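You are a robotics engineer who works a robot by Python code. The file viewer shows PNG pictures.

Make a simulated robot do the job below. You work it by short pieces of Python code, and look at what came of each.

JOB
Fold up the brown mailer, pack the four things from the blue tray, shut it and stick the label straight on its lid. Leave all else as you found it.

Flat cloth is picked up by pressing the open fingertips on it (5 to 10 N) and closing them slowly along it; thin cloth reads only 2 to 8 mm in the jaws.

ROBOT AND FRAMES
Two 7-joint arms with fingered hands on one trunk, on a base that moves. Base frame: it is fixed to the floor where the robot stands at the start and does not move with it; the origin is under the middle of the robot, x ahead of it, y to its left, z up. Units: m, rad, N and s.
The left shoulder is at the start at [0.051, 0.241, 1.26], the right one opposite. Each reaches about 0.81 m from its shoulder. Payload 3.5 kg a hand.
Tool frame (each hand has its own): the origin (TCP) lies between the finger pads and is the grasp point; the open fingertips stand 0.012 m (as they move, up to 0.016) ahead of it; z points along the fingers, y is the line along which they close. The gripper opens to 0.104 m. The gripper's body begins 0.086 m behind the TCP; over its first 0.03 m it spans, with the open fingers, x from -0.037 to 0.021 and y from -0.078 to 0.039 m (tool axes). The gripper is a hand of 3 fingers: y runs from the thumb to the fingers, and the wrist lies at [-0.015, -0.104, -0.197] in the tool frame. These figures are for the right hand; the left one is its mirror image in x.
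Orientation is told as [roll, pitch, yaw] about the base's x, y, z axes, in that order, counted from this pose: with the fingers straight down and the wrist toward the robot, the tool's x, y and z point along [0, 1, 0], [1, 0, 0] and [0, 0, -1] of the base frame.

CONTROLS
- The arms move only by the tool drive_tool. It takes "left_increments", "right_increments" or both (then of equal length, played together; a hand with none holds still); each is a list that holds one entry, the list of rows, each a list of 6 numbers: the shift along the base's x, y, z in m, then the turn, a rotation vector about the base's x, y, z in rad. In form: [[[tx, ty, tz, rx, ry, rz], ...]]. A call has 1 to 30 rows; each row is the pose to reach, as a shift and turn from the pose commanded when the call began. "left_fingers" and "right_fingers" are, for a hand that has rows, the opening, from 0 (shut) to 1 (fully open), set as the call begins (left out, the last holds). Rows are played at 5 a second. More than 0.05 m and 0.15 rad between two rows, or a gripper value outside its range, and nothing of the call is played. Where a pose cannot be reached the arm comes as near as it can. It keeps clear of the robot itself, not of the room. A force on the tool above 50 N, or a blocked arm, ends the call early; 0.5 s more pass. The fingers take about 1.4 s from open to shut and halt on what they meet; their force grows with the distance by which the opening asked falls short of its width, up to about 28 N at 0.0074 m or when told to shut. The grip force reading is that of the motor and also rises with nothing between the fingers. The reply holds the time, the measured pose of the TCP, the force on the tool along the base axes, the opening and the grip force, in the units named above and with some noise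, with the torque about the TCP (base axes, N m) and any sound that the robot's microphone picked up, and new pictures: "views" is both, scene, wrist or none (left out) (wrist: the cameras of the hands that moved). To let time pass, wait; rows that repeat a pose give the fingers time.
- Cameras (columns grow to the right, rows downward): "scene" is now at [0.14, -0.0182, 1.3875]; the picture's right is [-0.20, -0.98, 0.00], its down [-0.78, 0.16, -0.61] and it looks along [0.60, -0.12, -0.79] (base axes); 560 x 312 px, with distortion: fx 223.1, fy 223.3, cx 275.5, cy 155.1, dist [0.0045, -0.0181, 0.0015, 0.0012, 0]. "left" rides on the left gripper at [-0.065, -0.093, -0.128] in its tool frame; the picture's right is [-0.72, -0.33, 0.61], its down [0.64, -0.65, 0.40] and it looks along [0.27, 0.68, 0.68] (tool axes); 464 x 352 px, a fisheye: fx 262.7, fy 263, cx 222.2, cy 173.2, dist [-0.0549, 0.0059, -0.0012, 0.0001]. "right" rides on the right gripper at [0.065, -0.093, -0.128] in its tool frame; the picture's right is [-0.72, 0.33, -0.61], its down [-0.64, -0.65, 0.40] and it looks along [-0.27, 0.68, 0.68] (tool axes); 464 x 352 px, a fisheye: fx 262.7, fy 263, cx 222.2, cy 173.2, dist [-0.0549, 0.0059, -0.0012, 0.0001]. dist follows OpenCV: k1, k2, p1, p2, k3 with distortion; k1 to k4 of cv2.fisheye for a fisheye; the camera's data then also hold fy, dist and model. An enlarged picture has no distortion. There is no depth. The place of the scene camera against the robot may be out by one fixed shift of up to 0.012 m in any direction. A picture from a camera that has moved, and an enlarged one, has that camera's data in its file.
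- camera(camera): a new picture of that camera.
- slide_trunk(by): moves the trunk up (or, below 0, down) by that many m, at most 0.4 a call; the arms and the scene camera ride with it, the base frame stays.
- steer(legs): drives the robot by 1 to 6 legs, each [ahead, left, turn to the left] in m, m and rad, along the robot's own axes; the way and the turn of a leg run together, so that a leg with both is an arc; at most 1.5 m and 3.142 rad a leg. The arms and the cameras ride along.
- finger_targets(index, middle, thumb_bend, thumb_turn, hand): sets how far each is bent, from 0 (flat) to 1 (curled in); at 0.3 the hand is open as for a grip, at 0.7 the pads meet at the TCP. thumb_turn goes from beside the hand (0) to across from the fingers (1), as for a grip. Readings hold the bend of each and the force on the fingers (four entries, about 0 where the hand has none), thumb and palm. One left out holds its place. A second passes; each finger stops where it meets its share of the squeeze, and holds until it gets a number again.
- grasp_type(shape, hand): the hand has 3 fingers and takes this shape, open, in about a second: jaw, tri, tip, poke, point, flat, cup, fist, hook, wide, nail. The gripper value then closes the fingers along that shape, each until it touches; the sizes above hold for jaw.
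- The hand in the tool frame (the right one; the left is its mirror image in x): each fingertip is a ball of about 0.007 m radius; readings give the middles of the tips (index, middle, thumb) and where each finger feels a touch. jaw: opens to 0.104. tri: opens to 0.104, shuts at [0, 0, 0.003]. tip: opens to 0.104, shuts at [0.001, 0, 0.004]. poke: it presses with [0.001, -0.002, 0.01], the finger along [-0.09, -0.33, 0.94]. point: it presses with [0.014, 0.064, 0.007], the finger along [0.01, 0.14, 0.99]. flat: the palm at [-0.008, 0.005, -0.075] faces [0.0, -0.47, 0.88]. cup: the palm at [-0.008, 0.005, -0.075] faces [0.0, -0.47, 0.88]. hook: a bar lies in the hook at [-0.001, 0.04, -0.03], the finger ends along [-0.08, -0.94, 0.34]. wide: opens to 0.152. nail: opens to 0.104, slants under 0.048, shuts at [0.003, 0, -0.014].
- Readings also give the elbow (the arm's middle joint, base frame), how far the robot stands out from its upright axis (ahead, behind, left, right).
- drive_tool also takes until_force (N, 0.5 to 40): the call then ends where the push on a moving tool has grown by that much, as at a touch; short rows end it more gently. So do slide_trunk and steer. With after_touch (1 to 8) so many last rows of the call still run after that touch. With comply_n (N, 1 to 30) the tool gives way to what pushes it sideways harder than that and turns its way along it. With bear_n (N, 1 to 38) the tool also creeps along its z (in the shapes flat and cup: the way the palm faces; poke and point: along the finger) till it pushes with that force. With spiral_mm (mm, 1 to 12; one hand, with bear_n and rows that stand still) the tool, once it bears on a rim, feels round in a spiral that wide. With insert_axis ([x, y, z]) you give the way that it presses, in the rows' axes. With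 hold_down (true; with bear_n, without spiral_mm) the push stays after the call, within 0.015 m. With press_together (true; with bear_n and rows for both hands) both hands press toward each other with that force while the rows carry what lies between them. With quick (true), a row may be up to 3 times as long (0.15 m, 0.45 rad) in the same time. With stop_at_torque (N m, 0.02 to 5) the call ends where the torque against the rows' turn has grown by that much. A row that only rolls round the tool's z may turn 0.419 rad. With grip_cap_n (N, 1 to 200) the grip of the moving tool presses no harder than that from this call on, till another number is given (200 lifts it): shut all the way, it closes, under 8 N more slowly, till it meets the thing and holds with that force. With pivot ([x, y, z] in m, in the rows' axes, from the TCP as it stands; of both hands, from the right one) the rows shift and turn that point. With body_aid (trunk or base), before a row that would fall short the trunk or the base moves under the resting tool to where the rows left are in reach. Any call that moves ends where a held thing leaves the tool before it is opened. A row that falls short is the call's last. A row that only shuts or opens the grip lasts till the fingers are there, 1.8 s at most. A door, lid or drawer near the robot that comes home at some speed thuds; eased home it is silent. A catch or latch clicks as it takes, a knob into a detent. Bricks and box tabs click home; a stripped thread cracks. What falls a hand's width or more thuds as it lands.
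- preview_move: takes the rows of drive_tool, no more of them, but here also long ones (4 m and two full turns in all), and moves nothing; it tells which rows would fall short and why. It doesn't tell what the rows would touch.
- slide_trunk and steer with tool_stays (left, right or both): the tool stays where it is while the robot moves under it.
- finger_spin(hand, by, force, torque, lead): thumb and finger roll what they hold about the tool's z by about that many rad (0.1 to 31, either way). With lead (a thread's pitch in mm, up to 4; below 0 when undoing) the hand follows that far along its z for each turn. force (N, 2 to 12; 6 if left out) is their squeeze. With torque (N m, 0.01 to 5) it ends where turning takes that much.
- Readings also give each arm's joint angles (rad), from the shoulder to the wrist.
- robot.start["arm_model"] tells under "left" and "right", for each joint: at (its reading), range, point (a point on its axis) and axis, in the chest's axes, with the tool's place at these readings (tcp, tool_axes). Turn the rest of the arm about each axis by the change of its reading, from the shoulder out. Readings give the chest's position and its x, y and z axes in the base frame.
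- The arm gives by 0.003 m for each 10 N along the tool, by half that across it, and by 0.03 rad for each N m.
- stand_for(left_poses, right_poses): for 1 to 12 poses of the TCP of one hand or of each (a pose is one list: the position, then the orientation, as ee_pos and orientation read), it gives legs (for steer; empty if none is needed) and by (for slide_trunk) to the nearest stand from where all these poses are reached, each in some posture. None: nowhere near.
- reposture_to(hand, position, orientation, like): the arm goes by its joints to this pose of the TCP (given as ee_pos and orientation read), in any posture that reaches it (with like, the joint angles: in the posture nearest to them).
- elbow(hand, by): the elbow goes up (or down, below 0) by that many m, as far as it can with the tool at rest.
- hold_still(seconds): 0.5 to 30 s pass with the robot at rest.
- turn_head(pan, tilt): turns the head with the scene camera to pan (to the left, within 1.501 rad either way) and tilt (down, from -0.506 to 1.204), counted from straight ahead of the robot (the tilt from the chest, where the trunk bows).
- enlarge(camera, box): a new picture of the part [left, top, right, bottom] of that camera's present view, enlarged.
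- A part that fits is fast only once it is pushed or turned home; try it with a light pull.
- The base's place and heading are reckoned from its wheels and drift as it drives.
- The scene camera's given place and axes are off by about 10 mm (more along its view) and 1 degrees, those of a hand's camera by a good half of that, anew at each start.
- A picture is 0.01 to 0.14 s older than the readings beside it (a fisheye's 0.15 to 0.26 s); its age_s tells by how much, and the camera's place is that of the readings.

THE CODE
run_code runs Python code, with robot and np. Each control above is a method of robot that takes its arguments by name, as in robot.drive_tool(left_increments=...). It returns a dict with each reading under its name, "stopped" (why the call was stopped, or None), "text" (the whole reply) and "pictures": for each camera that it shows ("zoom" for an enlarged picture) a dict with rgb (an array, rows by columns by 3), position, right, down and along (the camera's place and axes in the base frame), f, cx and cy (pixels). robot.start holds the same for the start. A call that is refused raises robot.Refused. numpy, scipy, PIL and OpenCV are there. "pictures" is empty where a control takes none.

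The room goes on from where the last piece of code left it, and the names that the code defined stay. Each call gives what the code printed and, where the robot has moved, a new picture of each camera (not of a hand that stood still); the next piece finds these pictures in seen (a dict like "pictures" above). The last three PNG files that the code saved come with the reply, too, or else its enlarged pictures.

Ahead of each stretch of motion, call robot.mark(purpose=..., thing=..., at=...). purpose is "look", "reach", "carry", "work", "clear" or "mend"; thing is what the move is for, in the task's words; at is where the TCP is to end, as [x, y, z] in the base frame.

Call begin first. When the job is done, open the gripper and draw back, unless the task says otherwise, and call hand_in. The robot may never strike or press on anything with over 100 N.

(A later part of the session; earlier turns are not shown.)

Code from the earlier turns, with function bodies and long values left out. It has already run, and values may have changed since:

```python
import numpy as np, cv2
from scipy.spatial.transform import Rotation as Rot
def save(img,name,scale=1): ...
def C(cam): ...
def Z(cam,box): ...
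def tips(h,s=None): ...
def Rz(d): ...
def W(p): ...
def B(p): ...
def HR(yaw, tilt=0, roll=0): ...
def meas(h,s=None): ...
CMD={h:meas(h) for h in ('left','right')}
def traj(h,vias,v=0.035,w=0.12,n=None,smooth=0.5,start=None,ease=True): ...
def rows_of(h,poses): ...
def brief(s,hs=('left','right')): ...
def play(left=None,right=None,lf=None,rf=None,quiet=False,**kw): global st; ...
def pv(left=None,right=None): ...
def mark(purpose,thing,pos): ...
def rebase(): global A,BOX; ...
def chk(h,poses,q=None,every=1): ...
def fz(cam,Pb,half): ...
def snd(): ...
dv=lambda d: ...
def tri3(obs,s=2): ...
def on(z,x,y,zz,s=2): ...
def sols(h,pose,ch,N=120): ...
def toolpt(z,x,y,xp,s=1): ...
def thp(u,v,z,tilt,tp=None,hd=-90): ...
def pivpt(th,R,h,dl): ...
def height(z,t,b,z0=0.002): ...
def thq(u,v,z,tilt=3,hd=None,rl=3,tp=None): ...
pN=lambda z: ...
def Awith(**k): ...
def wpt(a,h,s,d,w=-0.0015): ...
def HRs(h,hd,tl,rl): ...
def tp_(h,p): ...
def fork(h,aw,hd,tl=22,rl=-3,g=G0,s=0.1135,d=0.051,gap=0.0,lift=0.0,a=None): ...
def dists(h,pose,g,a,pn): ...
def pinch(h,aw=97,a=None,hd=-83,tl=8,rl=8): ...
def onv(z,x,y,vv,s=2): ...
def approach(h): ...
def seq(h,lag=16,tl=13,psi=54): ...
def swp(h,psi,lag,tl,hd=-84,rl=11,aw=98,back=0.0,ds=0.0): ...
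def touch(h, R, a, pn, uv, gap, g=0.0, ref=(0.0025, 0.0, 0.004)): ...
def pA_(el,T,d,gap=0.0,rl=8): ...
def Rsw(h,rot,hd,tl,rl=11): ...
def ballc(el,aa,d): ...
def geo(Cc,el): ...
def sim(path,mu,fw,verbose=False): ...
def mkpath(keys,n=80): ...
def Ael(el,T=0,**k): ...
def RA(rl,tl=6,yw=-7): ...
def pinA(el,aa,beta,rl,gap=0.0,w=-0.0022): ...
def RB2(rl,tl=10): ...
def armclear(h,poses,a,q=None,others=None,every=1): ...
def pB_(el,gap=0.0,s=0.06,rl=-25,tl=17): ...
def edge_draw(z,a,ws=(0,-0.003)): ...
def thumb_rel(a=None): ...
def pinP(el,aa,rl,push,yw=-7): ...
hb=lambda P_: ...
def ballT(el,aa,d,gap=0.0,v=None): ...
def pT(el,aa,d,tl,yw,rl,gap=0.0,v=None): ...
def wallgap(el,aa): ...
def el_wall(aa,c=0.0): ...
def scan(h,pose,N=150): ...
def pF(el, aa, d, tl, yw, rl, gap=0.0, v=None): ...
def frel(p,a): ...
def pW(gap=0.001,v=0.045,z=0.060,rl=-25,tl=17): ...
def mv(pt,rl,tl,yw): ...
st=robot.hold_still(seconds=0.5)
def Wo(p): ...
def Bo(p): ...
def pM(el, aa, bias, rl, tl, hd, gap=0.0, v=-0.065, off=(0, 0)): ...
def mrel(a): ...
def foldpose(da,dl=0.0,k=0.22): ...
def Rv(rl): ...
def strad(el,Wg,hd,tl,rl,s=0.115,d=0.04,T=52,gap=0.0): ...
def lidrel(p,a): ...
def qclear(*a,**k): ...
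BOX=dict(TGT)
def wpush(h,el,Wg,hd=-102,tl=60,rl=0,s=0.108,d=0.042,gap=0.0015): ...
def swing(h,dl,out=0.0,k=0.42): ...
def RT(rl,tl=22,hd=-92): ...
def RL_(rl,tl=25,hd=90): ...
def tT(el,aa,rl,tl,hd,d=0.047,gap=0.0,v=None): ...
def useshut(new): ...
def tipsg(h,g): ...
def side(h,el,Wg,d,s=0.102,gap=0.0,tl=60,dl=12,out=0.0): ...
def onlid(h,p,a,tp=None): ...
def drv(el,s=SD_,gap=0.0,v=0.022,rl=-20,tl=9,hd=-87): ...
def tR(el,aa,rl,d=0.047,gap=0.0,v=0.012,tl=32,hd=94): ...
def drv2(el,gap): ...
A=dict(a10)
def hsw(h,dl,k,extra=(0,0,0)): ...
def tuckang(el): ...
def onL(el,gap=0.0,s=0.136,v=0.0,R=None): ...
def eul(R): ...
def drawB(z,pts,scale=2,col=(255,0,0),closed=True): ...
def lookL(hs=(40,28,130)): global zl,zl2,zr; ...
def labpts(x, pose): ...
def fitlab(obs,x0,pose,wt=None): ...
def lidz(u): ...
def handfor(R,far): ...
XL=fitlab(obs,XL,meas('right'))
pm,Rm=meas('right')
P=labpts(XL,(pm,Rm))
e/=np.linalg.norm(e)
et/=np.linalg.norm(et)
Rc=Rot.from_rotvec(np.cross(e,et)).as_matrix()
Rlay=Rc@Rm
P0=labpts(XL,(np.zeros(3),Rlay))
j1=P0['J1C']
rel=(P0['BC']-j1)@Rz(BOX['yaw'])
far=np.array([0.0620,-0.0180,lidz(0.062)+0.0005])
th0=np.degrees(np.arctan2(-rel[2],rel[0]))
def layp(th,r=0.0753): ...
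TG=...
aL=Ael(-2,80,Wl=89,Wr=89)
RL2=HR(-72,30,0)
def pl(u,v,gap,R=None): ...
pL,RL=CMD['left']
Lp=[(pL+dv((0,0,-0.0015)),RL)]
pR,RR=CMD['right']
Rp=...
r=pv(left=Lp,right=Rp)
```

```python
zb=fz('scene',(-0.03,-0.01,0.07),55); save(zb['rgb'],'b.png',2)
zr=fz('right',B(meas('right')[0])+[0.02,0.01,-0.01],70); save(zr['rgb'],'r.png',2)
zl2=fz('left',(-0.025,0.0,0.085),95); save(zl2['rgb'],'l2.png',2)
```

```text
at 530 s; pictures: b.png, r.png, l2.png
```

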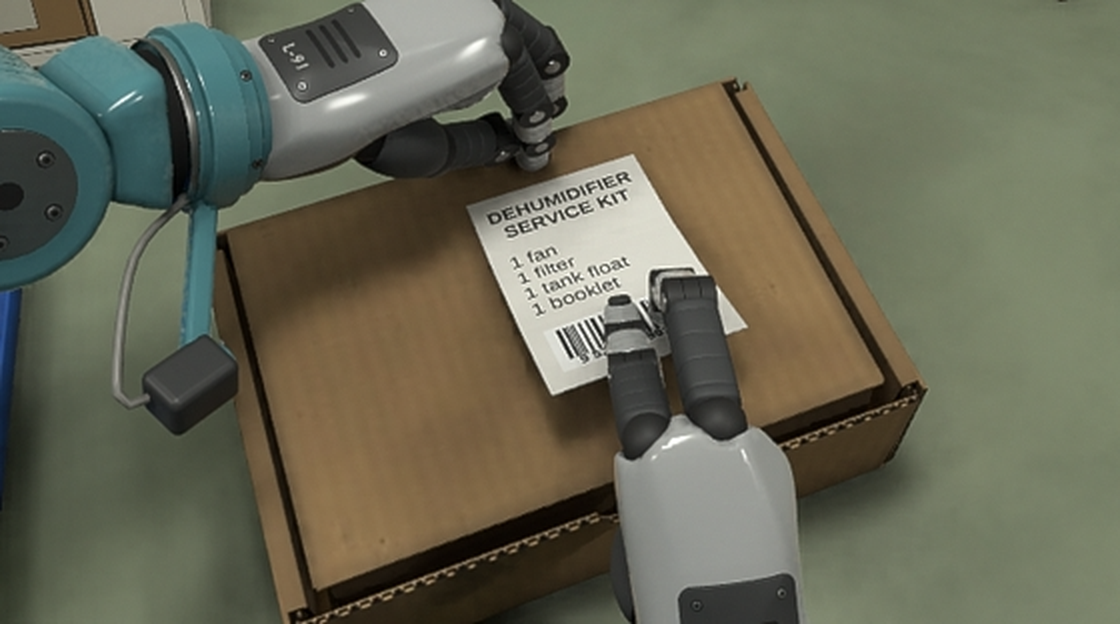

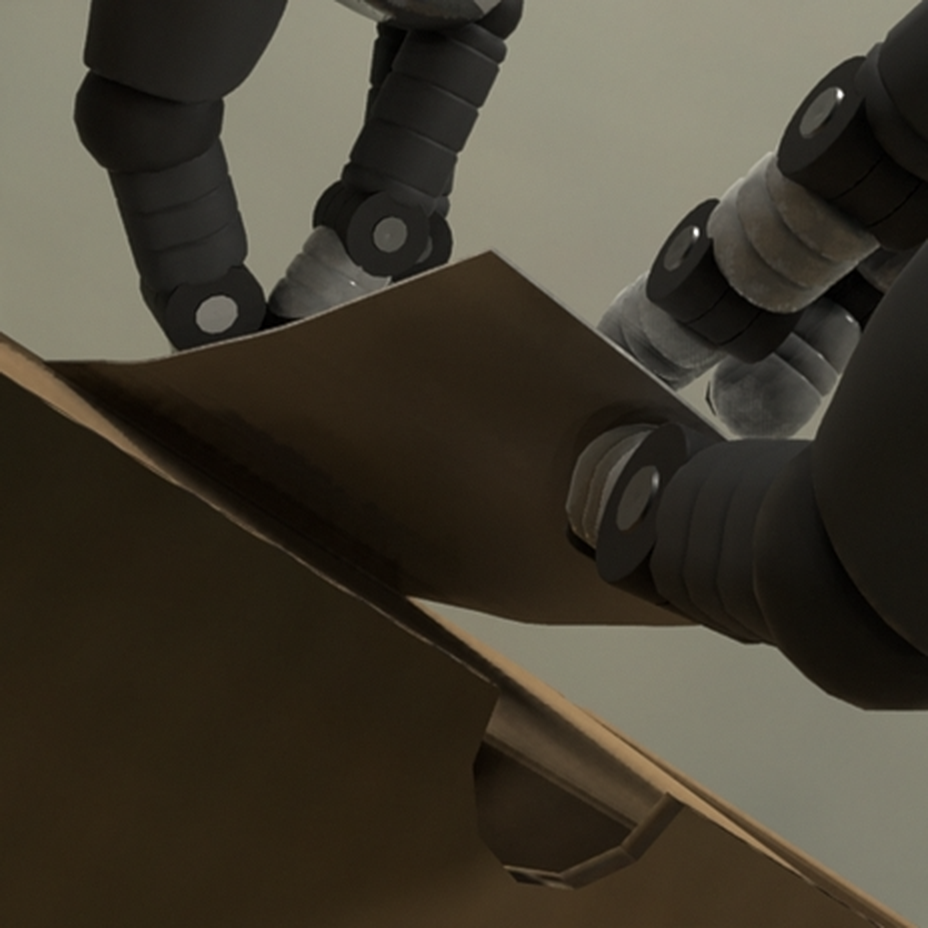

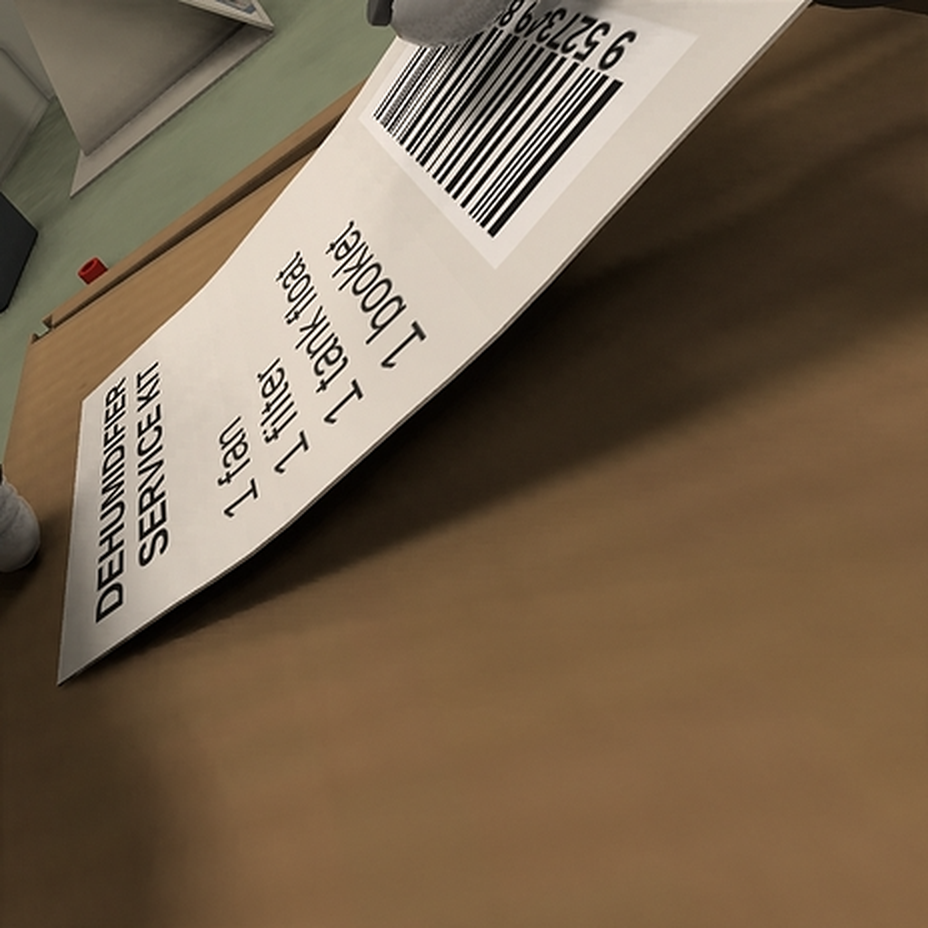

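```python
st=robot.hold_still(seconds=0.6); brief(st)
cs={'BL':on(zb,229,233,0.077),'BR':on(zb,722,82,0.077),'FL':on(zb,314,590,0.0712),'FR':on(zb,884,384,0.0712)}
print({k:v.round(4).tolist() for k,v in cs.items()})
cen=np.mean(list(cs.values()),0); e=cs['BL']-cs['BR']+cs['FL']-cs['FR']; yw=np.degrees(np.arctan2(-e[0],e[1])); print(cen,yw)
for nm,obs in {'BL':[(zb,466,206),(zl2,57,684)],'BR':[(zb,633,154),(zl2,83,401)],'J2L':[(zb,490,263),(zl2,255,548)],'J1L':[(zb,519,331),(zl2,490,345)],'FL':[(zb,552,394),(zr,491,250)]}.items():
    X,rs=tri3(obs); print(nm,B(X).round(4),rs)
for nm,(x,y) in {'BL':(466,206),'BR':(633,154)}.items(): print(nm,on(zb,x,y,0.0765))
```

```text
t 530.6 stopped: None
  left tcpB [ 0.0446 -0.0154  0.0846] err [-0.0006 -0.0001  0.002 ] 0.004 F [-0.4 -0.   3.9] w 0.0 g 27.9 ff [0.0, 0.0, 0.0, 0.0, 0.0, 0.0]
     tipsB [[0.0386, -0.0158, 0.0808], [0.0536, -0.018, 0.0848], [0.0466, -0.0174, 0.0861]]
  right tcpB [-0.0718 -0.0288  0.1124] err [-0.0005  0.0004  0.0002] 0.003 F [ 0.1  0.5 -0.1] w 0.0061 g 0.1 ff [0.0, 0.0, 0.0, 0.0, 0.6, 0.1]
     tipsB [[-0.0648, -0.0244, 0.1158], [-0.0661, -0.0408, 0.1208], [-0.0752, -0.0292, 0.1013]]
   | left_mean force: [-1.15, -0.21, 4.19]
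   | right_mean force: [-0.17, -0.25, -0.03]
   | right_touch: [-, -, [0.0004, -0.0055, 0.0022]]
{'BL': [0.0396, 0.1136, 0.077], 'BR': [0.0583, -0.1097, 0.077], 'FL': [-0.1125, 0.1028, 0.0712], 'FR': [-0.0959, -0.1208, 0.0712]}
[-0.0276 -0.0035  0.0741] 4.499087416180728
BL [0.026  0.0161 0.0754] [0.3, 0.3]
BR [ 0.0318 -0.0596  0.0754] [0.5, 0.5]
J2L [-0.0109  0.0137  0.0835] [2.2, 2.2]
J1L [-0.0462  0.011   0.0924] [0.5, 0.5]
FL [-0.082   0.007   0.1098] [0.4, 0.4]
BL [0.0256 0.0163 0.0765]
BR [ 0.0317 -0.0593  0.0765]
at 531 s; pictures: scene
```

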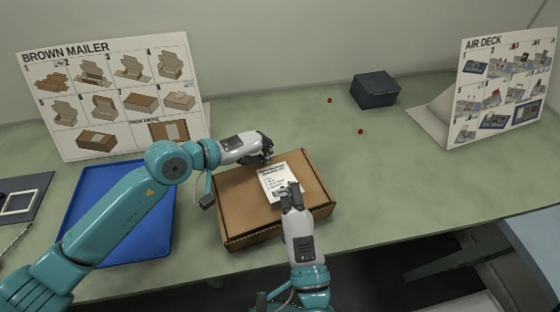

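```python
c_,s_=np.cos(np.radians(yw)),np.sin(np.radians(yw))
A.update(du=float(cen[0]-0.007*c_),dv=float(cen[1]-0.007*s_),rz=float(yw)); rebase(); print(BOX, Bo(BOX['o']) if False else '')
aL=Ael(-2,80,Wl=89,Wr=89)
farC=(on(zb,466,206,0.0765)+on(zb,633,154,0.0765))/2; print('far edge',farC, 'near',B(tri3([(zb,552,394),(zr,491,250)])[0]))
pm,Rm=meas('right'); th_tool=np.array(st['right_fingertips'][2]); print('thumb',B(pm+Rm@th_tool))
J1=np.array([farC[0]-0.0765,farC[1],lidz(farC[0]-0.0765)+0.001])
sl=np.radians(27); ball=J1+0.0315*np.array([-np.cos(sl),0,np.sin(sl)])-0.007*np.array([np.sin(sl),0,np.cos(sl)]); ball[1]=B(pm+Rm@th_tool)[1]; print('ball',ball)
Rn=Rv(-11)@CMD['right'][1]; print('tool z',Rn[:,2]@Rz(BOX['yaw']), CMD['right'][1][:,2]@Rz(BOX['yaw']))
Rlow=(W(ball)-Rn@th_tool,Rn)
useshut(False); print(qclear('right',Rlow,0.07,aL,0.012))
RL2=HR(-78,30,0)
useshut(True)
for u in (0.016,0.010,0.005):
    print(u,qclear('left',pl(u,-0.018,0.0),0.0,aL,0.0,other=('right',Rlow,0.1)))
```

```text
{'o': array([0.6353, 0.1069, 0.802 ]), 'yaw': 25.57195837083622} 
far edge [ 0.0617 -0.0223  0.0765] near [-0.0464  0.0148  0.1098]
thumb [-0.0424 -0.0219  0.1013]
ball [-0.0461 -0.0219  0.0821]
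tool z [ 0.8192 -0.1901 -0.5411] [ 0.9074 -0.1901 -0.3749]
{'t_mid|F': 6, 't_mid|L': 8, 't_dist|L': 3, 't_tip|L': 2, 't_mid|T': 9, 't_dist|T': 8}
0.016 {'t_tip|L': 0}
0.01 {}
0.005 {}
at 531 s; pictures: none, as the robot has not moved
```

```python
Rlow=(Rlow[0]+np.array([0,0,0.001]),Rn)
pL,RL=CMD['left']
tgt=pl(0.009,-0.021,0.0); print(B(tgt[0]),B(pL))
def plz(u,v,z): 
    p=B(pl(u,v,0)[0]); return (W((p[0],p[1],z)),RL2)
Lp=traj('left',[(pL+dv((0,0,0.011)),RL),plz(0.03,-0.02,0.097),plz(0.009,-0.021,0.092),plz(0.009,-0.021,0.086)],v=[0.01,0.018,0.014,0.005],smooth=0.4)
Rp=traj('right',[Rlow],n=5)
print(len(Lp)); r=pv(left=Lp,right=Rp)
if 'every row' in r['text']:
    mark('mend','label',Lp[-1][0])
    play(left=Lp,right=Rp)
    zl=fz('scene',(0.005,-0.02,0.08),36); save(zl['rgb'],'l.png',2)
    lc=C('left'); save(lc['rgb'],'l2.png',2)
```

```text
[ 0.0071 -0.0196  0.0851] [ 0.0787 -0.0175  0.0826]
8
PREVIEW 8 rows: right hand would fall short: row 4, 5, 6, 7, 8 (row 4: the arm would meet the robot's body; short by 0.004 m and 0.035 rad; the last pose is in reach with the trunk moved by 0.05 m; with body_aid the robot looks for a place from which the rows are in reach)
left fingertips at the last pose, as now bent (base frame): [[0.645, 0.089, 0.885], [0.661, 0.091, 0.887], [0.653, 0.09, 0.89]]
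right fingertips at the last pose, as now bent (base frame): [[0.614, 0.077, 0.897], [0.619, 0.062, 0.902], [0.604, 0.068, 0.883]]
at 531 s; pictures: scene
```

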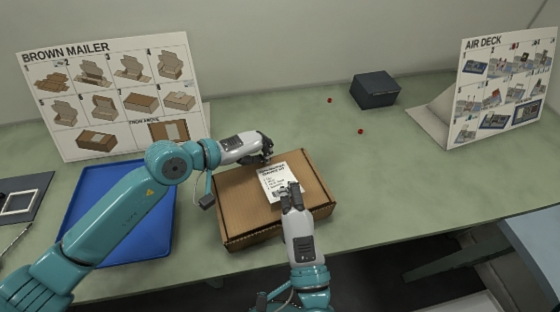

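```python
ballW=W(ball+[0,0,0.001])
for dt,dh in ((-11,6),(-11,12),(-7,6),(-7,12),(-11,18)):
    Rn=Rz(dh)@Rv(dt)@CMD['right'][1]; Rlow=(ballW-Rn@th_tool,Rn)
    Rn2=Rz(6)@Rn; out=(ballW+dv((-0.022,0,0.007))-Rn2@th_tool,Rn2)
    print(dt,dh,qclear('right',Rlow,0.07,aL,0.008)); r=pv(right=traj('right',[Rlow],n=5)+traj('right',[out],start=Rlow,n=4))
```

```text
-11 6 {'t_mid|F': 8, 't_dist|L': 8, 't_tip|L': 7}
PREVIEW 9 rows: every row is in reach
right fingertips at the last pose, as now bent (base frame): [[0.592, 0.069, 0.904], [0.6, 0.055, 0.909], [0.584, 0.059, 0.89]]
-11 12 {'t_mid|F': 8, 't_dist|L': 8, 't_tip|L': 7}
PREVIEW 9 rows: every row is in reach
right fingertips at the last pose, as now bent (base frame): [[0.591, 0.07, 0.904], [0.6, 0.057, 0.909], [0.584, 0.059, 0.89]]
-7 6 {'t_mid|F': 5, 't_dist|L': 8, 't_tip|L': 7}
PREVIEW 9 rows: every row is in reach
right fingertips at the last pose, as now bent (base frame): [[0.592, 0.069, 0.905], [0.599, 0.055, 0.91], [0.584, 0.059, 0.89]]
-7 12 {'t_mid|F': 5, 't_dist|L': 8, 't_tip|L': 7}
PREVIEW 9 rows: every row is in reach
right fingertips at the last pose, as now bent (base frame): [[0.591, 0.07, 0.905], [0.599, 0.056, 0.91], [0.584, 0.059, 0.89]]
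-11 18 {'t_mid|F': 8, 't_dist|L': 8, 't_tip|L': 7}
PREVIEW 9 rows: every row is in reach
right fingertips at the last pose, as now bent (base frame): [[0.59, 0.071, 0.904], [0.6, 0.059, 0.909], [0.584, 0.059, 0.89]]
at 531 s; pictures: scene
```

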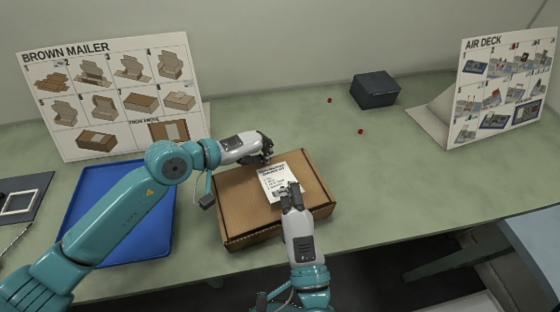

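```python
Rn=Rz(6)@Rv(-11)@CMD['right'][1]; Rlow=(ballW-Rn@th_tool,Rn)
Rp=traj('right',[Rlow],n=5)
r=pv(left=Lp,right=Rp)
if 'every row' in r['text']:
    mark('mend','label',Lp[-1][0])
    play(left=Lp,right=Rp)
    zl=fz('scene',(0.005,-0.02,0.08),40); save(zl['rgb'],'l.png',2)
    lc=C('left'); save(lc['rgb'],'l2.png',2)
```

```text
PREVIEW 8 rows: every row is in reach
left fingertips at the last pose, as now bent (base frame): [[0.645, 0.089, 0.885], [0.661, 0.091, 0.887], [0.653, 0.09, 0.89]]
right fingertips at the last pose, as now bent (base frame): [[0.613, 0.078, 0.897], [0.62, 0.063, 0.902], [0.604, 0.068, 0.883]]
t 532.8 stopped: None
  left tcpB [ 0.0072 -0.0208  0.0857] err [ 0.0001 -0.0012 -0.0003] 0.003 F [ 0.  -0.2 -0.2] w 0.0 g 28.2 ff [0.1, 0.0, 0.1, 0.0, 0.0, 0.1]
     tipsB [[0.0012, -0.0205, 0.0819], [0.0159, -0.0243, 0.0859], [0.009, -0.023, 0.0872]]
  right tcpB [-0.0405 -0.0211  0.0933] err [ 0.0001  0.0001 -0.0001] 0.008 F [-0.1  0.2 -0.2] w 0.0068 g 0.1 ff [0.0, 0.0, 0.1, 0.1, 0.7, 0.0]
     tipsB [[-0.0332, -0.0165, 0.0953], [-0.033, -0.0328, 0.1007], [-0.0455, -0.0197, 0.0813]]
   | right_touch: [-, -, [0.0002, -0.0059, 0.0009]]
   | left joints allow a turn about the tool's z of: [5.061, -0.349]
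   | right joints allow a turn about the tool's z of: [0.0, -1.571]
at 533 s; pictures: scene, right, left, l.png, l2.png
```

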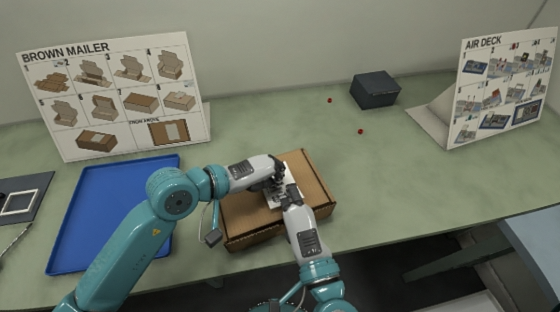

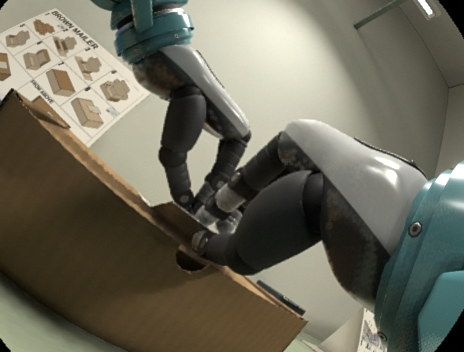

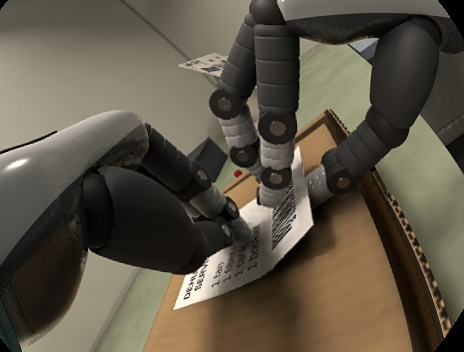

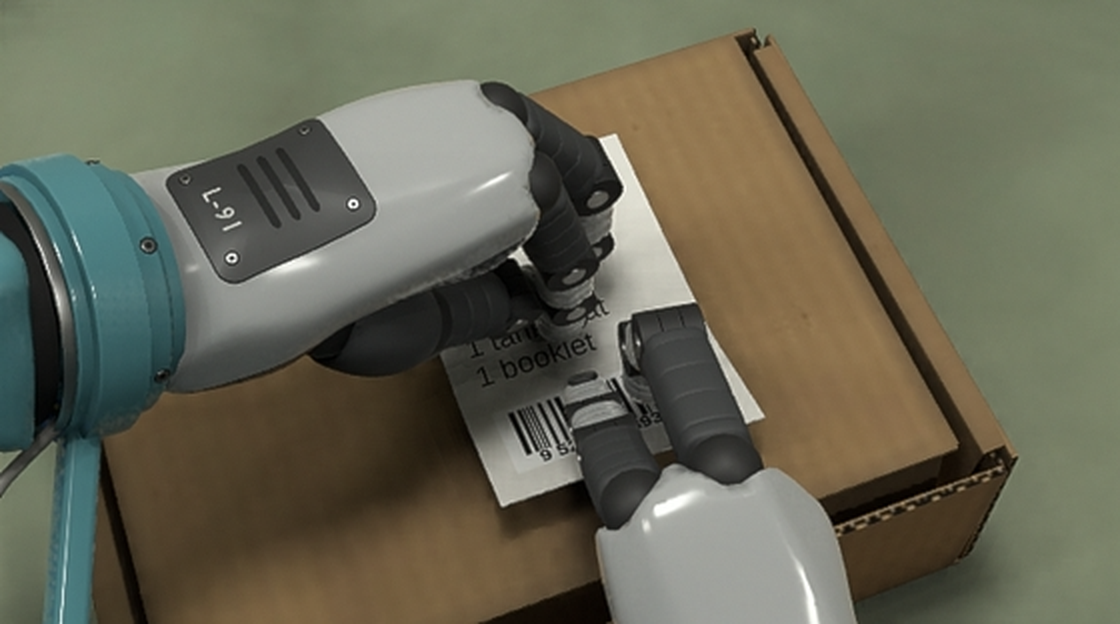

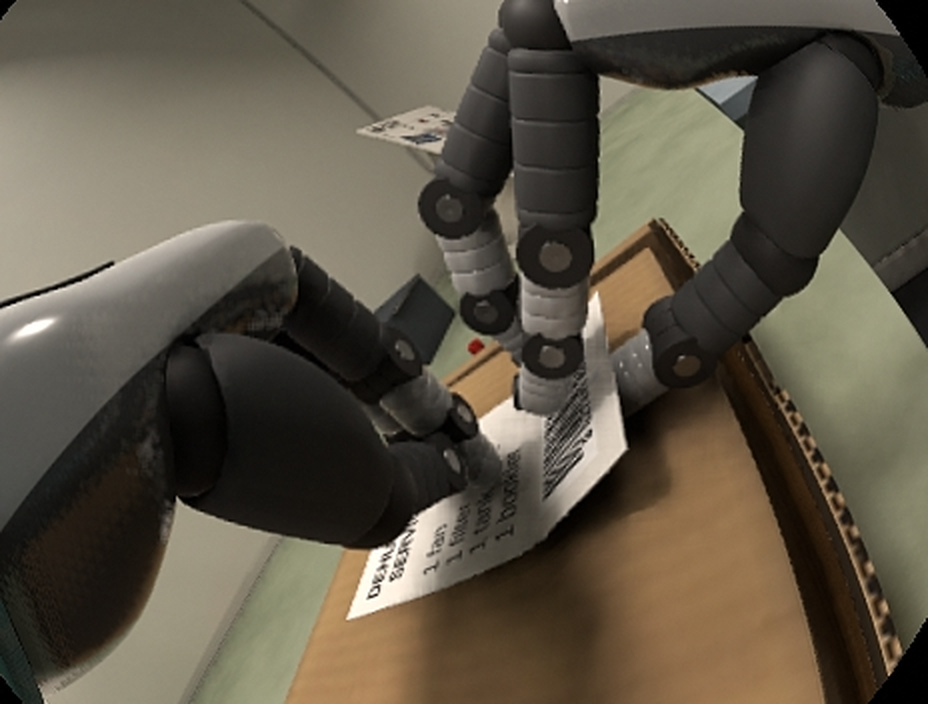

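```python
a_=on(zl,615,135,0.076); b_=on(zl,691,292,0.074); c1=on(zl,737,38,0.077); c2_=on(zl,959,444,0.0712)
ya=np.degrees(np.arctan2(*(a_-b_)[1::-1])); yb=np.degrees(np.arctan2(*(c1-c2_)[1::-1])); print(a_,b_,ya,c1,c2_,yb)
if abs(ya-yb)<2:
    mark('work','label',plz(0.009,-0.021,0.079)[0])
    play(left=[plz(0.009,-0.021,z_) for z_ in (0.083,0.081,0.0795,0.0785,0.0785,0.0785)]); snd()
```

```text
[ 0.0616 -0.0608  0.076 ] [ 0.0018 -0.061   0.074 ] 0.21433880943105305 [ 0.0831 -0.1126  0.077 ] [-0.0687 -0.1127  0.0712] 0.040066392656786305
t 534.5 stopped: None
  left tcpB [ 0.0063 -0.0208  0.0839] err [-0.0008 -0.0012  0.0054] 0.011 F [-2.5  0.   7.8] w 0.0 g 5.0 ff [0.0, 0.1, 0.0, 0.0, 0.1, 0.1]
     tipsB [[-0.0013, -0.0219, 0.0806], [0.0184, -0.0237, 0.0826], [0.009, -0.022, 0.0848]]
  right tcpB [-0.0407 -0.0218  0.0925] err [-0.0001 -0.0006 -0.0009] 0.005 F [ 0.8 -0.3 -0.3] w 0.0038 g 0.0 ff [0.0, 0.0, 0.0, 0.0, 0.5, 0.0]
     tipsB [[-0.0334, -0.0172, 0.0945], [-0.0332, -0.0335, 0.0999], [-0.0455, -0.0229, 0.0805]]
   | left_mean force: [-1.29, -1.14, 6.88]
   | right_mean force: [0.02, 0.05, -0.25]
   | right_touch: [-, -, [-0.0002, -0.0082, 0.0033]]
   | left joints allow a turn about the tool's z of: [5.061, -0.349]
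SOUND: []
at 535 s; pictures: scene
```

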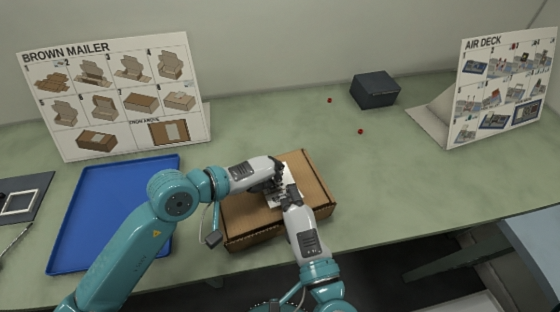

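```python
play(left=[plz(0.009,-0.021,z_) for z_ in (0.0765,0.075,0.075,0.075)],quiet=False)
Fz=np.array(st['left_contact_force'])[2]
pR,RR=CMD['right']; Rn2=Rz(6)@RR; b0=pR+RR@th_tool
out=(b0+dv((-0.018,0,0.007))-Rn2@th_tool,Rn2)
Rp=traj('right',[out],n=8,ease=False)
r=pv(right=Rp)
if Fz>10 and 'every row' in r['text']:
    mark('clear','label',out[0])
    play(right=Rp,until_force=5); snd()
    zl=fz('scene',(0.005,-0.02,0.08),40); save(zl['rgb'],'l.png',2)
    lc=C('left'); save(lc['rgb'],'l2.png',2)
```

```text
t 536.2 stopped: None
  left tcpB [ 0.0065 -0.0208  0.0834] err [-0.0006 -0.0012  0.0084] 0.020 F [-1.   0.7 12.8] w 0.0 g 4.6 ff [0.1, 0.1, 0.1, 0.0, 0.0, 0.0]
     tipsB [[-0.0011, -0.0219, 0.0801], [0.0186, -0.0236, 0.0822], [0.0092, -0.022, 0.0844]]
  right tcpB [-0.0409 -0.0216  0.0925] err [-0.0003 -0.0004 -0.0009] 0.002 F [-0.7 -0.1  0. ] w 0.0103 g 0.2 ff [0.1, 0.0, 0.0, 0.0, 0.0, 0.1]
     tipsB [[-0.0293, -0.0159, 0.1008], [-0.0334, -0.0333, 0.0999], [-0.0459, -0.0208, 0.0803]]
   | left_mean force: [-0.96, 0.49, 12.94]
   | right_mean force: [0.03, -0.15, -0.01]
   | left joints allow a turn about the tool's z of: [5.061, -0.349]
PREVIEW 8 rows: every row is in reach
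right fingertips at the last pose, as now bent (base frame): [[0.599, 0.074, 0.909], [0.604, 0.057, 0.91], [0.587, 0.061, 0.889]]
t 538.9 stopped: None
  left tcpB [ 0.0065 -0.0208  0.0834] err [-0.0004  0.001   0.0034] 0.000 F [-0.6  1.1 13.8] w 0.0 g 5.1 ff [0.1, 0.0, 0.1, 0.0, 0.1, 0.1]
     tipsB [[-0.0011, -0.0219, 0.0801], [0.0186, -0.0236, 0.0822], [0.0092, -0.022, 0.0844]]
  right tcpB [-0.0597 -0.0202  0.0991] err [-0.001   0.0003 -0.0013] 0.006 F [ 0.  -0.1 -0.4] w 0.0086 g 0.0 ff [0.0, 0.0, 0.0, 0.0, 0.1, 0.0]
     tipsB [[-0.0498, -0.0136, 0.1069], [-0.0504, -0.0311, 0.1071], [-0.0643, -0.0204, 0.0865]]
   | right joints allow a turn about the tool's z of: [0.0, -1.222]
SOUND: []
at 539 s; pictures: scene, right, l.png, l2.png
```

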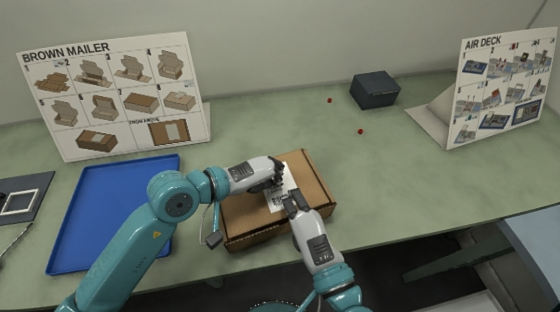

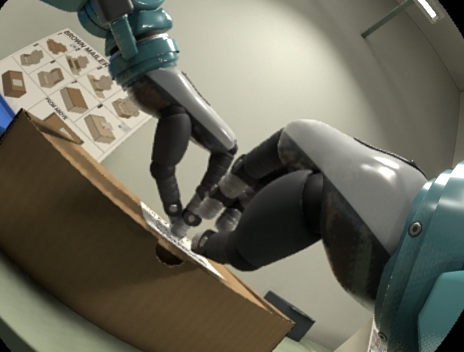

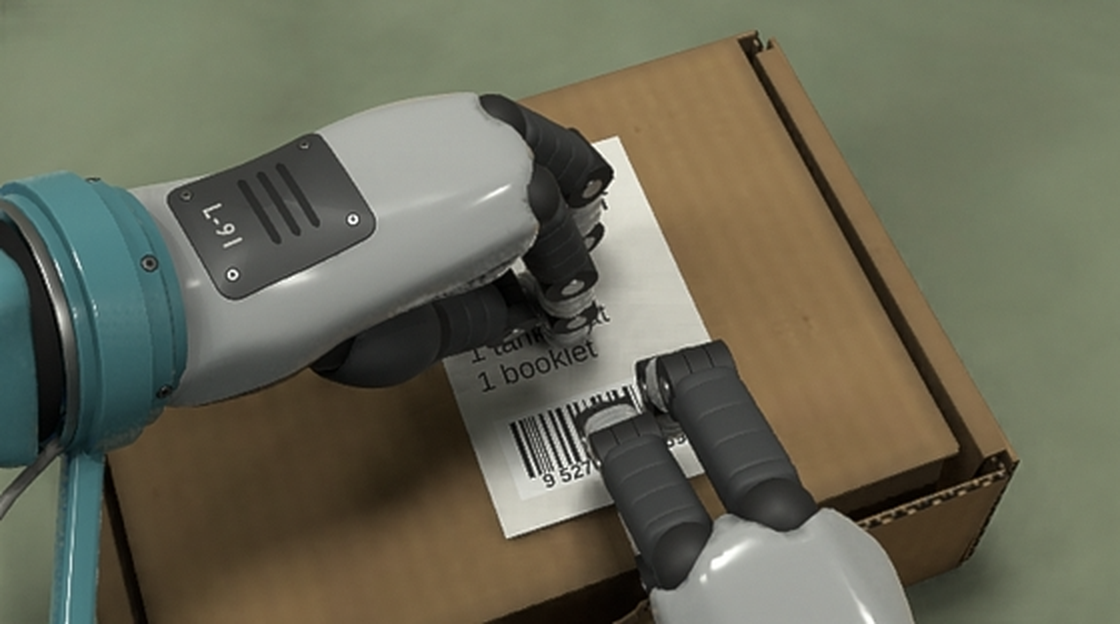

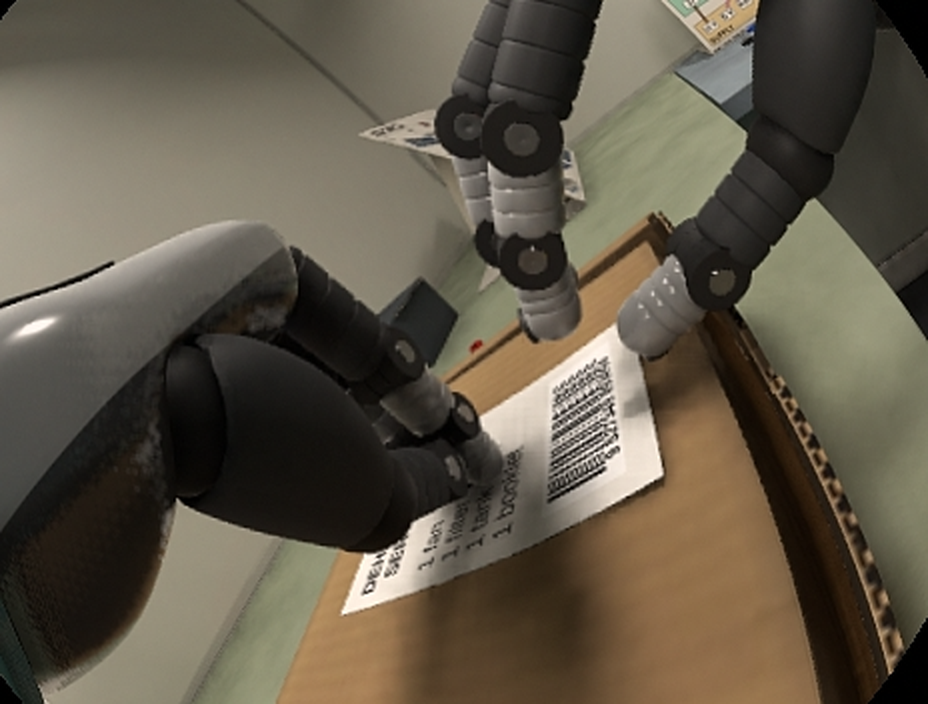

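```python
pR,RR=CMD['right']
endR=(W((-0.07,-0.27,0.20)),HR(30,42,0))
Rp=traj('right',[(pR+dv((-0.006,-0.02,0.03)),Rz(6)@RR),(W((-0.07,-0.10,0.17)),HR(18,50,0)),endR],v=[0.018,0.035,0.04],smooth=0.6)
def zc(u): return 0.0848+0.035*(u-0.007)
def dab(u,v,dz):   # index fingertip over (u,v); dz from the height of first touch
    return (W((u+0.0075,v+0.001,zc(u+0.0075)+dz)),RL2)
Lp=[dab(-0.001,-0.022,-0.003),dab(-0.001,-0.022,0.004),dab(-0.004,-0.022,0.010),dab(-0.016,-0.022,0.012),dab(-0.030,-0.022,0.010),dab(-0.036,-0.022,0.005),dab(-0.036,-0.022,0.001),dab(-0.036,-0.022,-0.003),dab(-0.036,-0.022,-0.006),dab(-0.036,-0.022,-0.006),dab(-0.036,-0.022,-0.006)]
print(len(Rp),B(CMD['left'][0]),B(Lp[0][0]))
useshut(False)
for i in range(len(Rp)):
    c=qclear('right',Rp[i],min(1,0.1+(i+2)/7),aL,0.008,other=('left',Lp[min(i,len(Lp)-1)],0.0))
    if c: print(i,c)
r=pv(left=Lp,right=Rp)
```

```text
10 [ 0.0068 -0.0217  0.08  ] [ 0.0065 -0.021   0.0818]
0 {'t_dist|F': 4, 't_tip|F': 5, 't_tip|L': 5, 't_tip|T': 6}
PREVIEW 11 rows: right hand would fall short: row 4, 5, 6, 7, 8, 9 (row 4: joint 4 at its end (1 is at the shoulder); short by 0.01 m and 0.035 rad; another posture of the arm reaches the last pose; with body_aid the robot looks for a place from which the rows are in reach)
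left fingertips at the last pose, as now bent (base frame): [[0.612, 0.073, 0.872], [0.63, 0.079, 0.873], [0.62, 0.077, 0.876]]
right fingertips at the last pose, as now bent (base frame): [[0.691, -0.153, 1.006], [0.705, -0.163, 1.006], [0.685, -0.173, 0.99]]
at 539 s; pictures: scene
```

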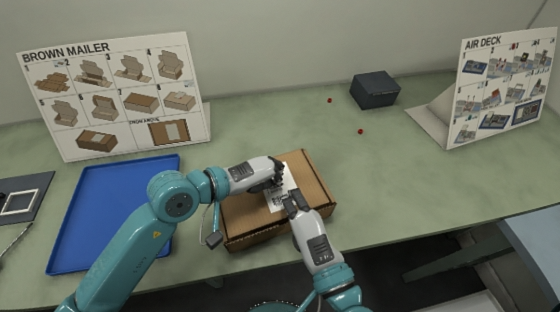

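```python
endR=(W((-0.02,-0.27,0.17)),HR(28,55,0))
Rp=traj('right',[(pR+dv((-0.002,-0.025,0.024)),Rz(6)@RR),(W((-0.05,-0.11,0.14)),HR(18,57,0)),endR],v=[0.018,0.035,0.04],smooth=0.6)
for i in range(len(Rp)):
    c=qclear('right',Rp[i],0.1,aL,0.008,other=('left',Lp[min(i,len(Lp)-1)],0.0))
    if c: print(i,c)
r=pv(left=Lp,right=Rp)
if 'every row' in r['text']:
    mark('work','label',Lp[-1][0])
    play(left=Lp,right=Rp); snd()
    zl=fz('scene',(0.005,-0.02,0.08),40); save(zl['rgb'],'l.png',2)
    lc=C('left'); save(lc['rgb'],'l2.png',2)
```

```text
PREVIEW 11 rows: right hand would fall short: row 9, 10, 11 (row 9: joint 7 at its end (1 is at the shoulder); short by 0.011 m and 0.017 rad; another posture of the arm reaches the last pose; with body_aid the robot looks for a place from which the rows are in reach)
left fingertips at the last pose, as now bent (base frame): [[0.612, 0.073, 0.872], [0.63, 0.079, 0.873], [0.62, 0.077, 0.876]]
right fingertips at the last pose, as now bent (base frame): [[0.736, -0.133, 0.979], [0.749, -0.143, 0.979], [0.731, -0.149, 0.959]]
at 539 s; pictures: scene
```

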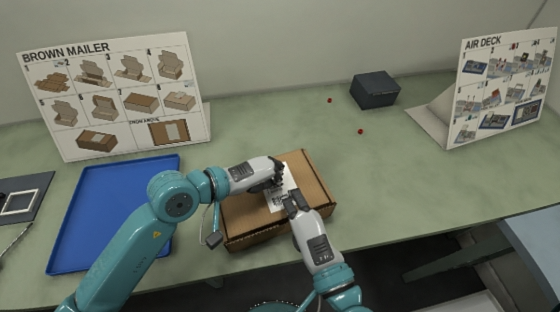

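```python
print(st['right_joint angles'])
good=None
for e_,hd_,tl_ in (((-0.02,-0.25,0.17),8,57),((-0.03,-0.22,0.16),12,58),((-0.04,-0.2,0.155),15,58)):
    endR=(W(e_),HR(hd_,tl_,0))
    Rp=traj('right',[(pR+dv((-0.002,-0.025,0.024)),Rz(4)@RR),(W((-0.05,-0.11,0.14)),HR(8,57,0)),endR],v=[0.018,0.035,0.04],smooth=0.6)
    r=pv(left=Lp,right=Rp)
    bad=[qclear('right',Rp[i],0.1,aL,0.006,other=('left',Lp[min(i,len(Lp)-1)],0.0)) for i in range(len(Rp))]
    if 'every row' in r['text'] and not any(bad): good=Rp; break
    print(bad)
if good:
    mark('work','label',Lp[-1][0])
    play(left=Lp,right=good); snd()
    zl=fz('scene',(0.005,-0.02,0.08),40); save(zl['rgb'],'l.png',2)
    lc=C('left'); save(lc['rgb'],'l2.png',2)
```

```text
[-0.346, 0.494, -0.834, 2.234, -1.735, -0.791, 1.634]
PREVIEW 11 rows: every row is in reach
left fingertips at the last pose, as now bent (base frame): [[0.612, 0.073, 0.872], [0.63, 0.079, 0.873], [0.62, 0.077, 0.876]]
right fingertips at the last pose, as now bent (base frame): [[0.731, -0.116, 0.979], [0.74, -0.13, 0.979], [0.722, -0.129, 0.959]]
t 541.6 stopped: None
  left tcpB [-0.0276 -0.0192  0.0814] err [0.0009 0.0018 0.0038] 0.002 F [-0.7  3.9 15.4] w 0.0 g 24.0 ff [0.1, 0.1, 0.1, 0.0, 0.0, 0.1]
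     tipsB [[-0.0341, -0.02, 0.0787], [-0.017, -0.0236, 0.0809], [-0.0253, -0.0216, 0.0834]]
  right tcpB [-0.0181 -0.2493  0.1709] err [0.0019 0.0007 0.0009] 0.003 F [ 0.3  0.9 -0.1] w 0.0086 g 0.1 ff [0.0, 0.0, 0.1, 0.0, 0.0, 0.1]
     tipsB [[-0.0092, -0.2414, 0.1788], [-0.0073, -0.2588, 0.1787], [-0.0227, -0.25, 0.1583]]
   | left_mean force: [-1.97, 1.7, 15.66]
   | right_mean force: [-0.21, -0.06, 0.19]
   | left joints allow a turn about the tool's z of: [5.061, -0.349]
   | right joints allow a turn about the tool's z of: [0.873, -2.793]
SOUND: []
at 542 s; pictures: scene, right, left, l.png, l2.png
```

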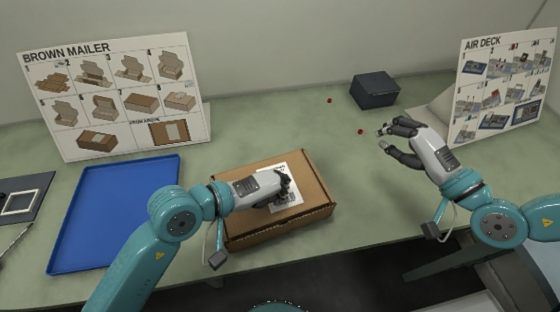

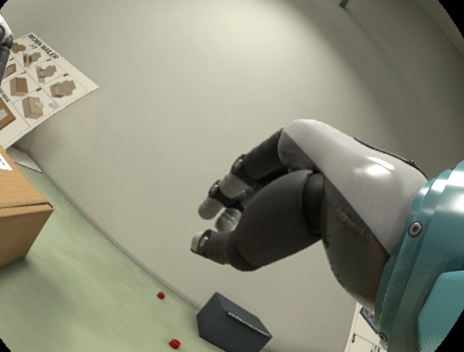

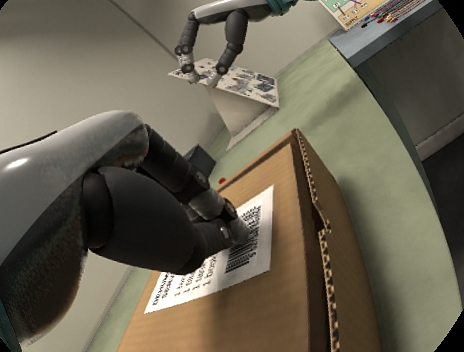

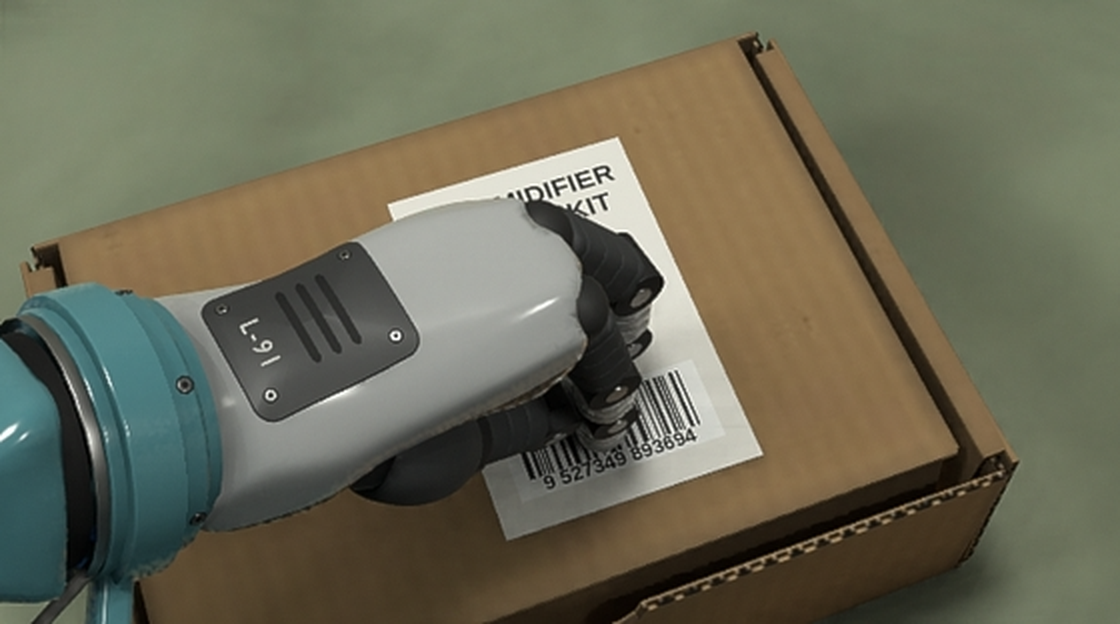

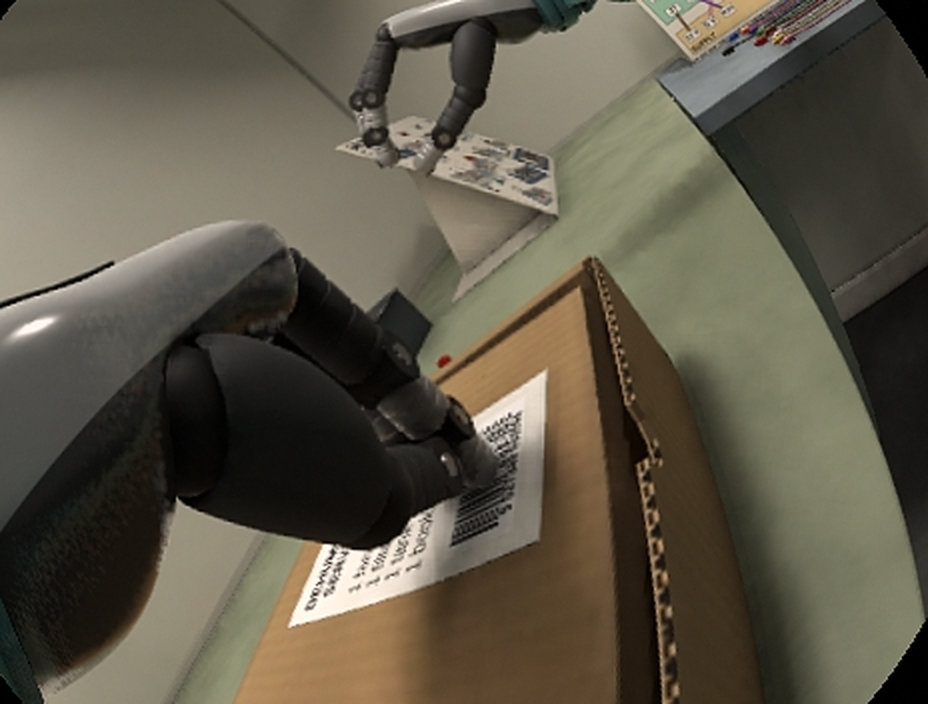

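```python
def hop(a,b):
    (u0,v0),(u1,v1)=a,b; d=np.hypot(u1-u0,v1-v0); n=max(2,int(np.ceil(d/0.025)))
    rows=[dab(u0,v0,0.003)]
    for i in range(1,n+1):
        k=i/n; k=0.5*k+0.5*(0.5-0.5*np.cos(np.pi*k)); rows.append(dab(u0+k*(u1-u0),v0+k*(v1-v0),0.008 if i<n else 0.005))
    return rows+[dab(u1,v1,-0.001),dab(u1,v1,-0.0045),dab(u1,v1,-0.0045),dab(u1,v1,-0.0045)]
pts_=[(-0.036,-0.022),(-0.038,0.002),(-0.038,-0.046),(0.040,-0.046),(0.040,0.002)]
for a_,b_ in zip(pts_,pts_[1:]):
    Lp=hop(a_,b_); r=robot.preview_move(left_increments=rows_of('left',Lp))
    if 'every row' not in r['text']: print(r['text']); break
    mark('work','label',Lp[-1][0]); play(left=Lp,quiet=True)
    print(b_,st['stopped'],st.get('left_mean force'),B(tips('left')).round(4).tolist())
    if st['stopped']: break
zl=fz('scene',(0.005,-0.02,0.08),50); save(zl['rgb'],'l.png',2)
lc=C('left'); save(lc['rgb'],'l2.png',2)
```

```text
(-0.038, 0.002) None [-0.54, 0.67, 13.31] [[-0.0364, 0.0069, 0.0786], [-0.0214, -0.0017, 0.0808], [-0.0281, 0.0024, 0.0846]]
(-0.038, -0.046) None [-1.82, 2.29, 13.93] [[-0.0364, -0.0418, 0.0795], [-0.0213, -0.0504, 0.0816], [-0.028, -0.0463, 0.0854]]
(0.04, -0.046) None [-0.51, 1.21, 10.39] [[0.0414, -0.0411, 0.0819], [0.0564, -0.0496, 0.0839], [0.0497, -0.0456, 0.0877]]
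(0.04, 0.002) None [-1.16, 0.47, 11.48] [[0.0406, 0.0062, 0.0817], [0.0543, -0.0026, 0.0831], [0.049, 0.0018, 0.0877]]
at 548 s; pictures: scene, left, l.png, l2.png
```

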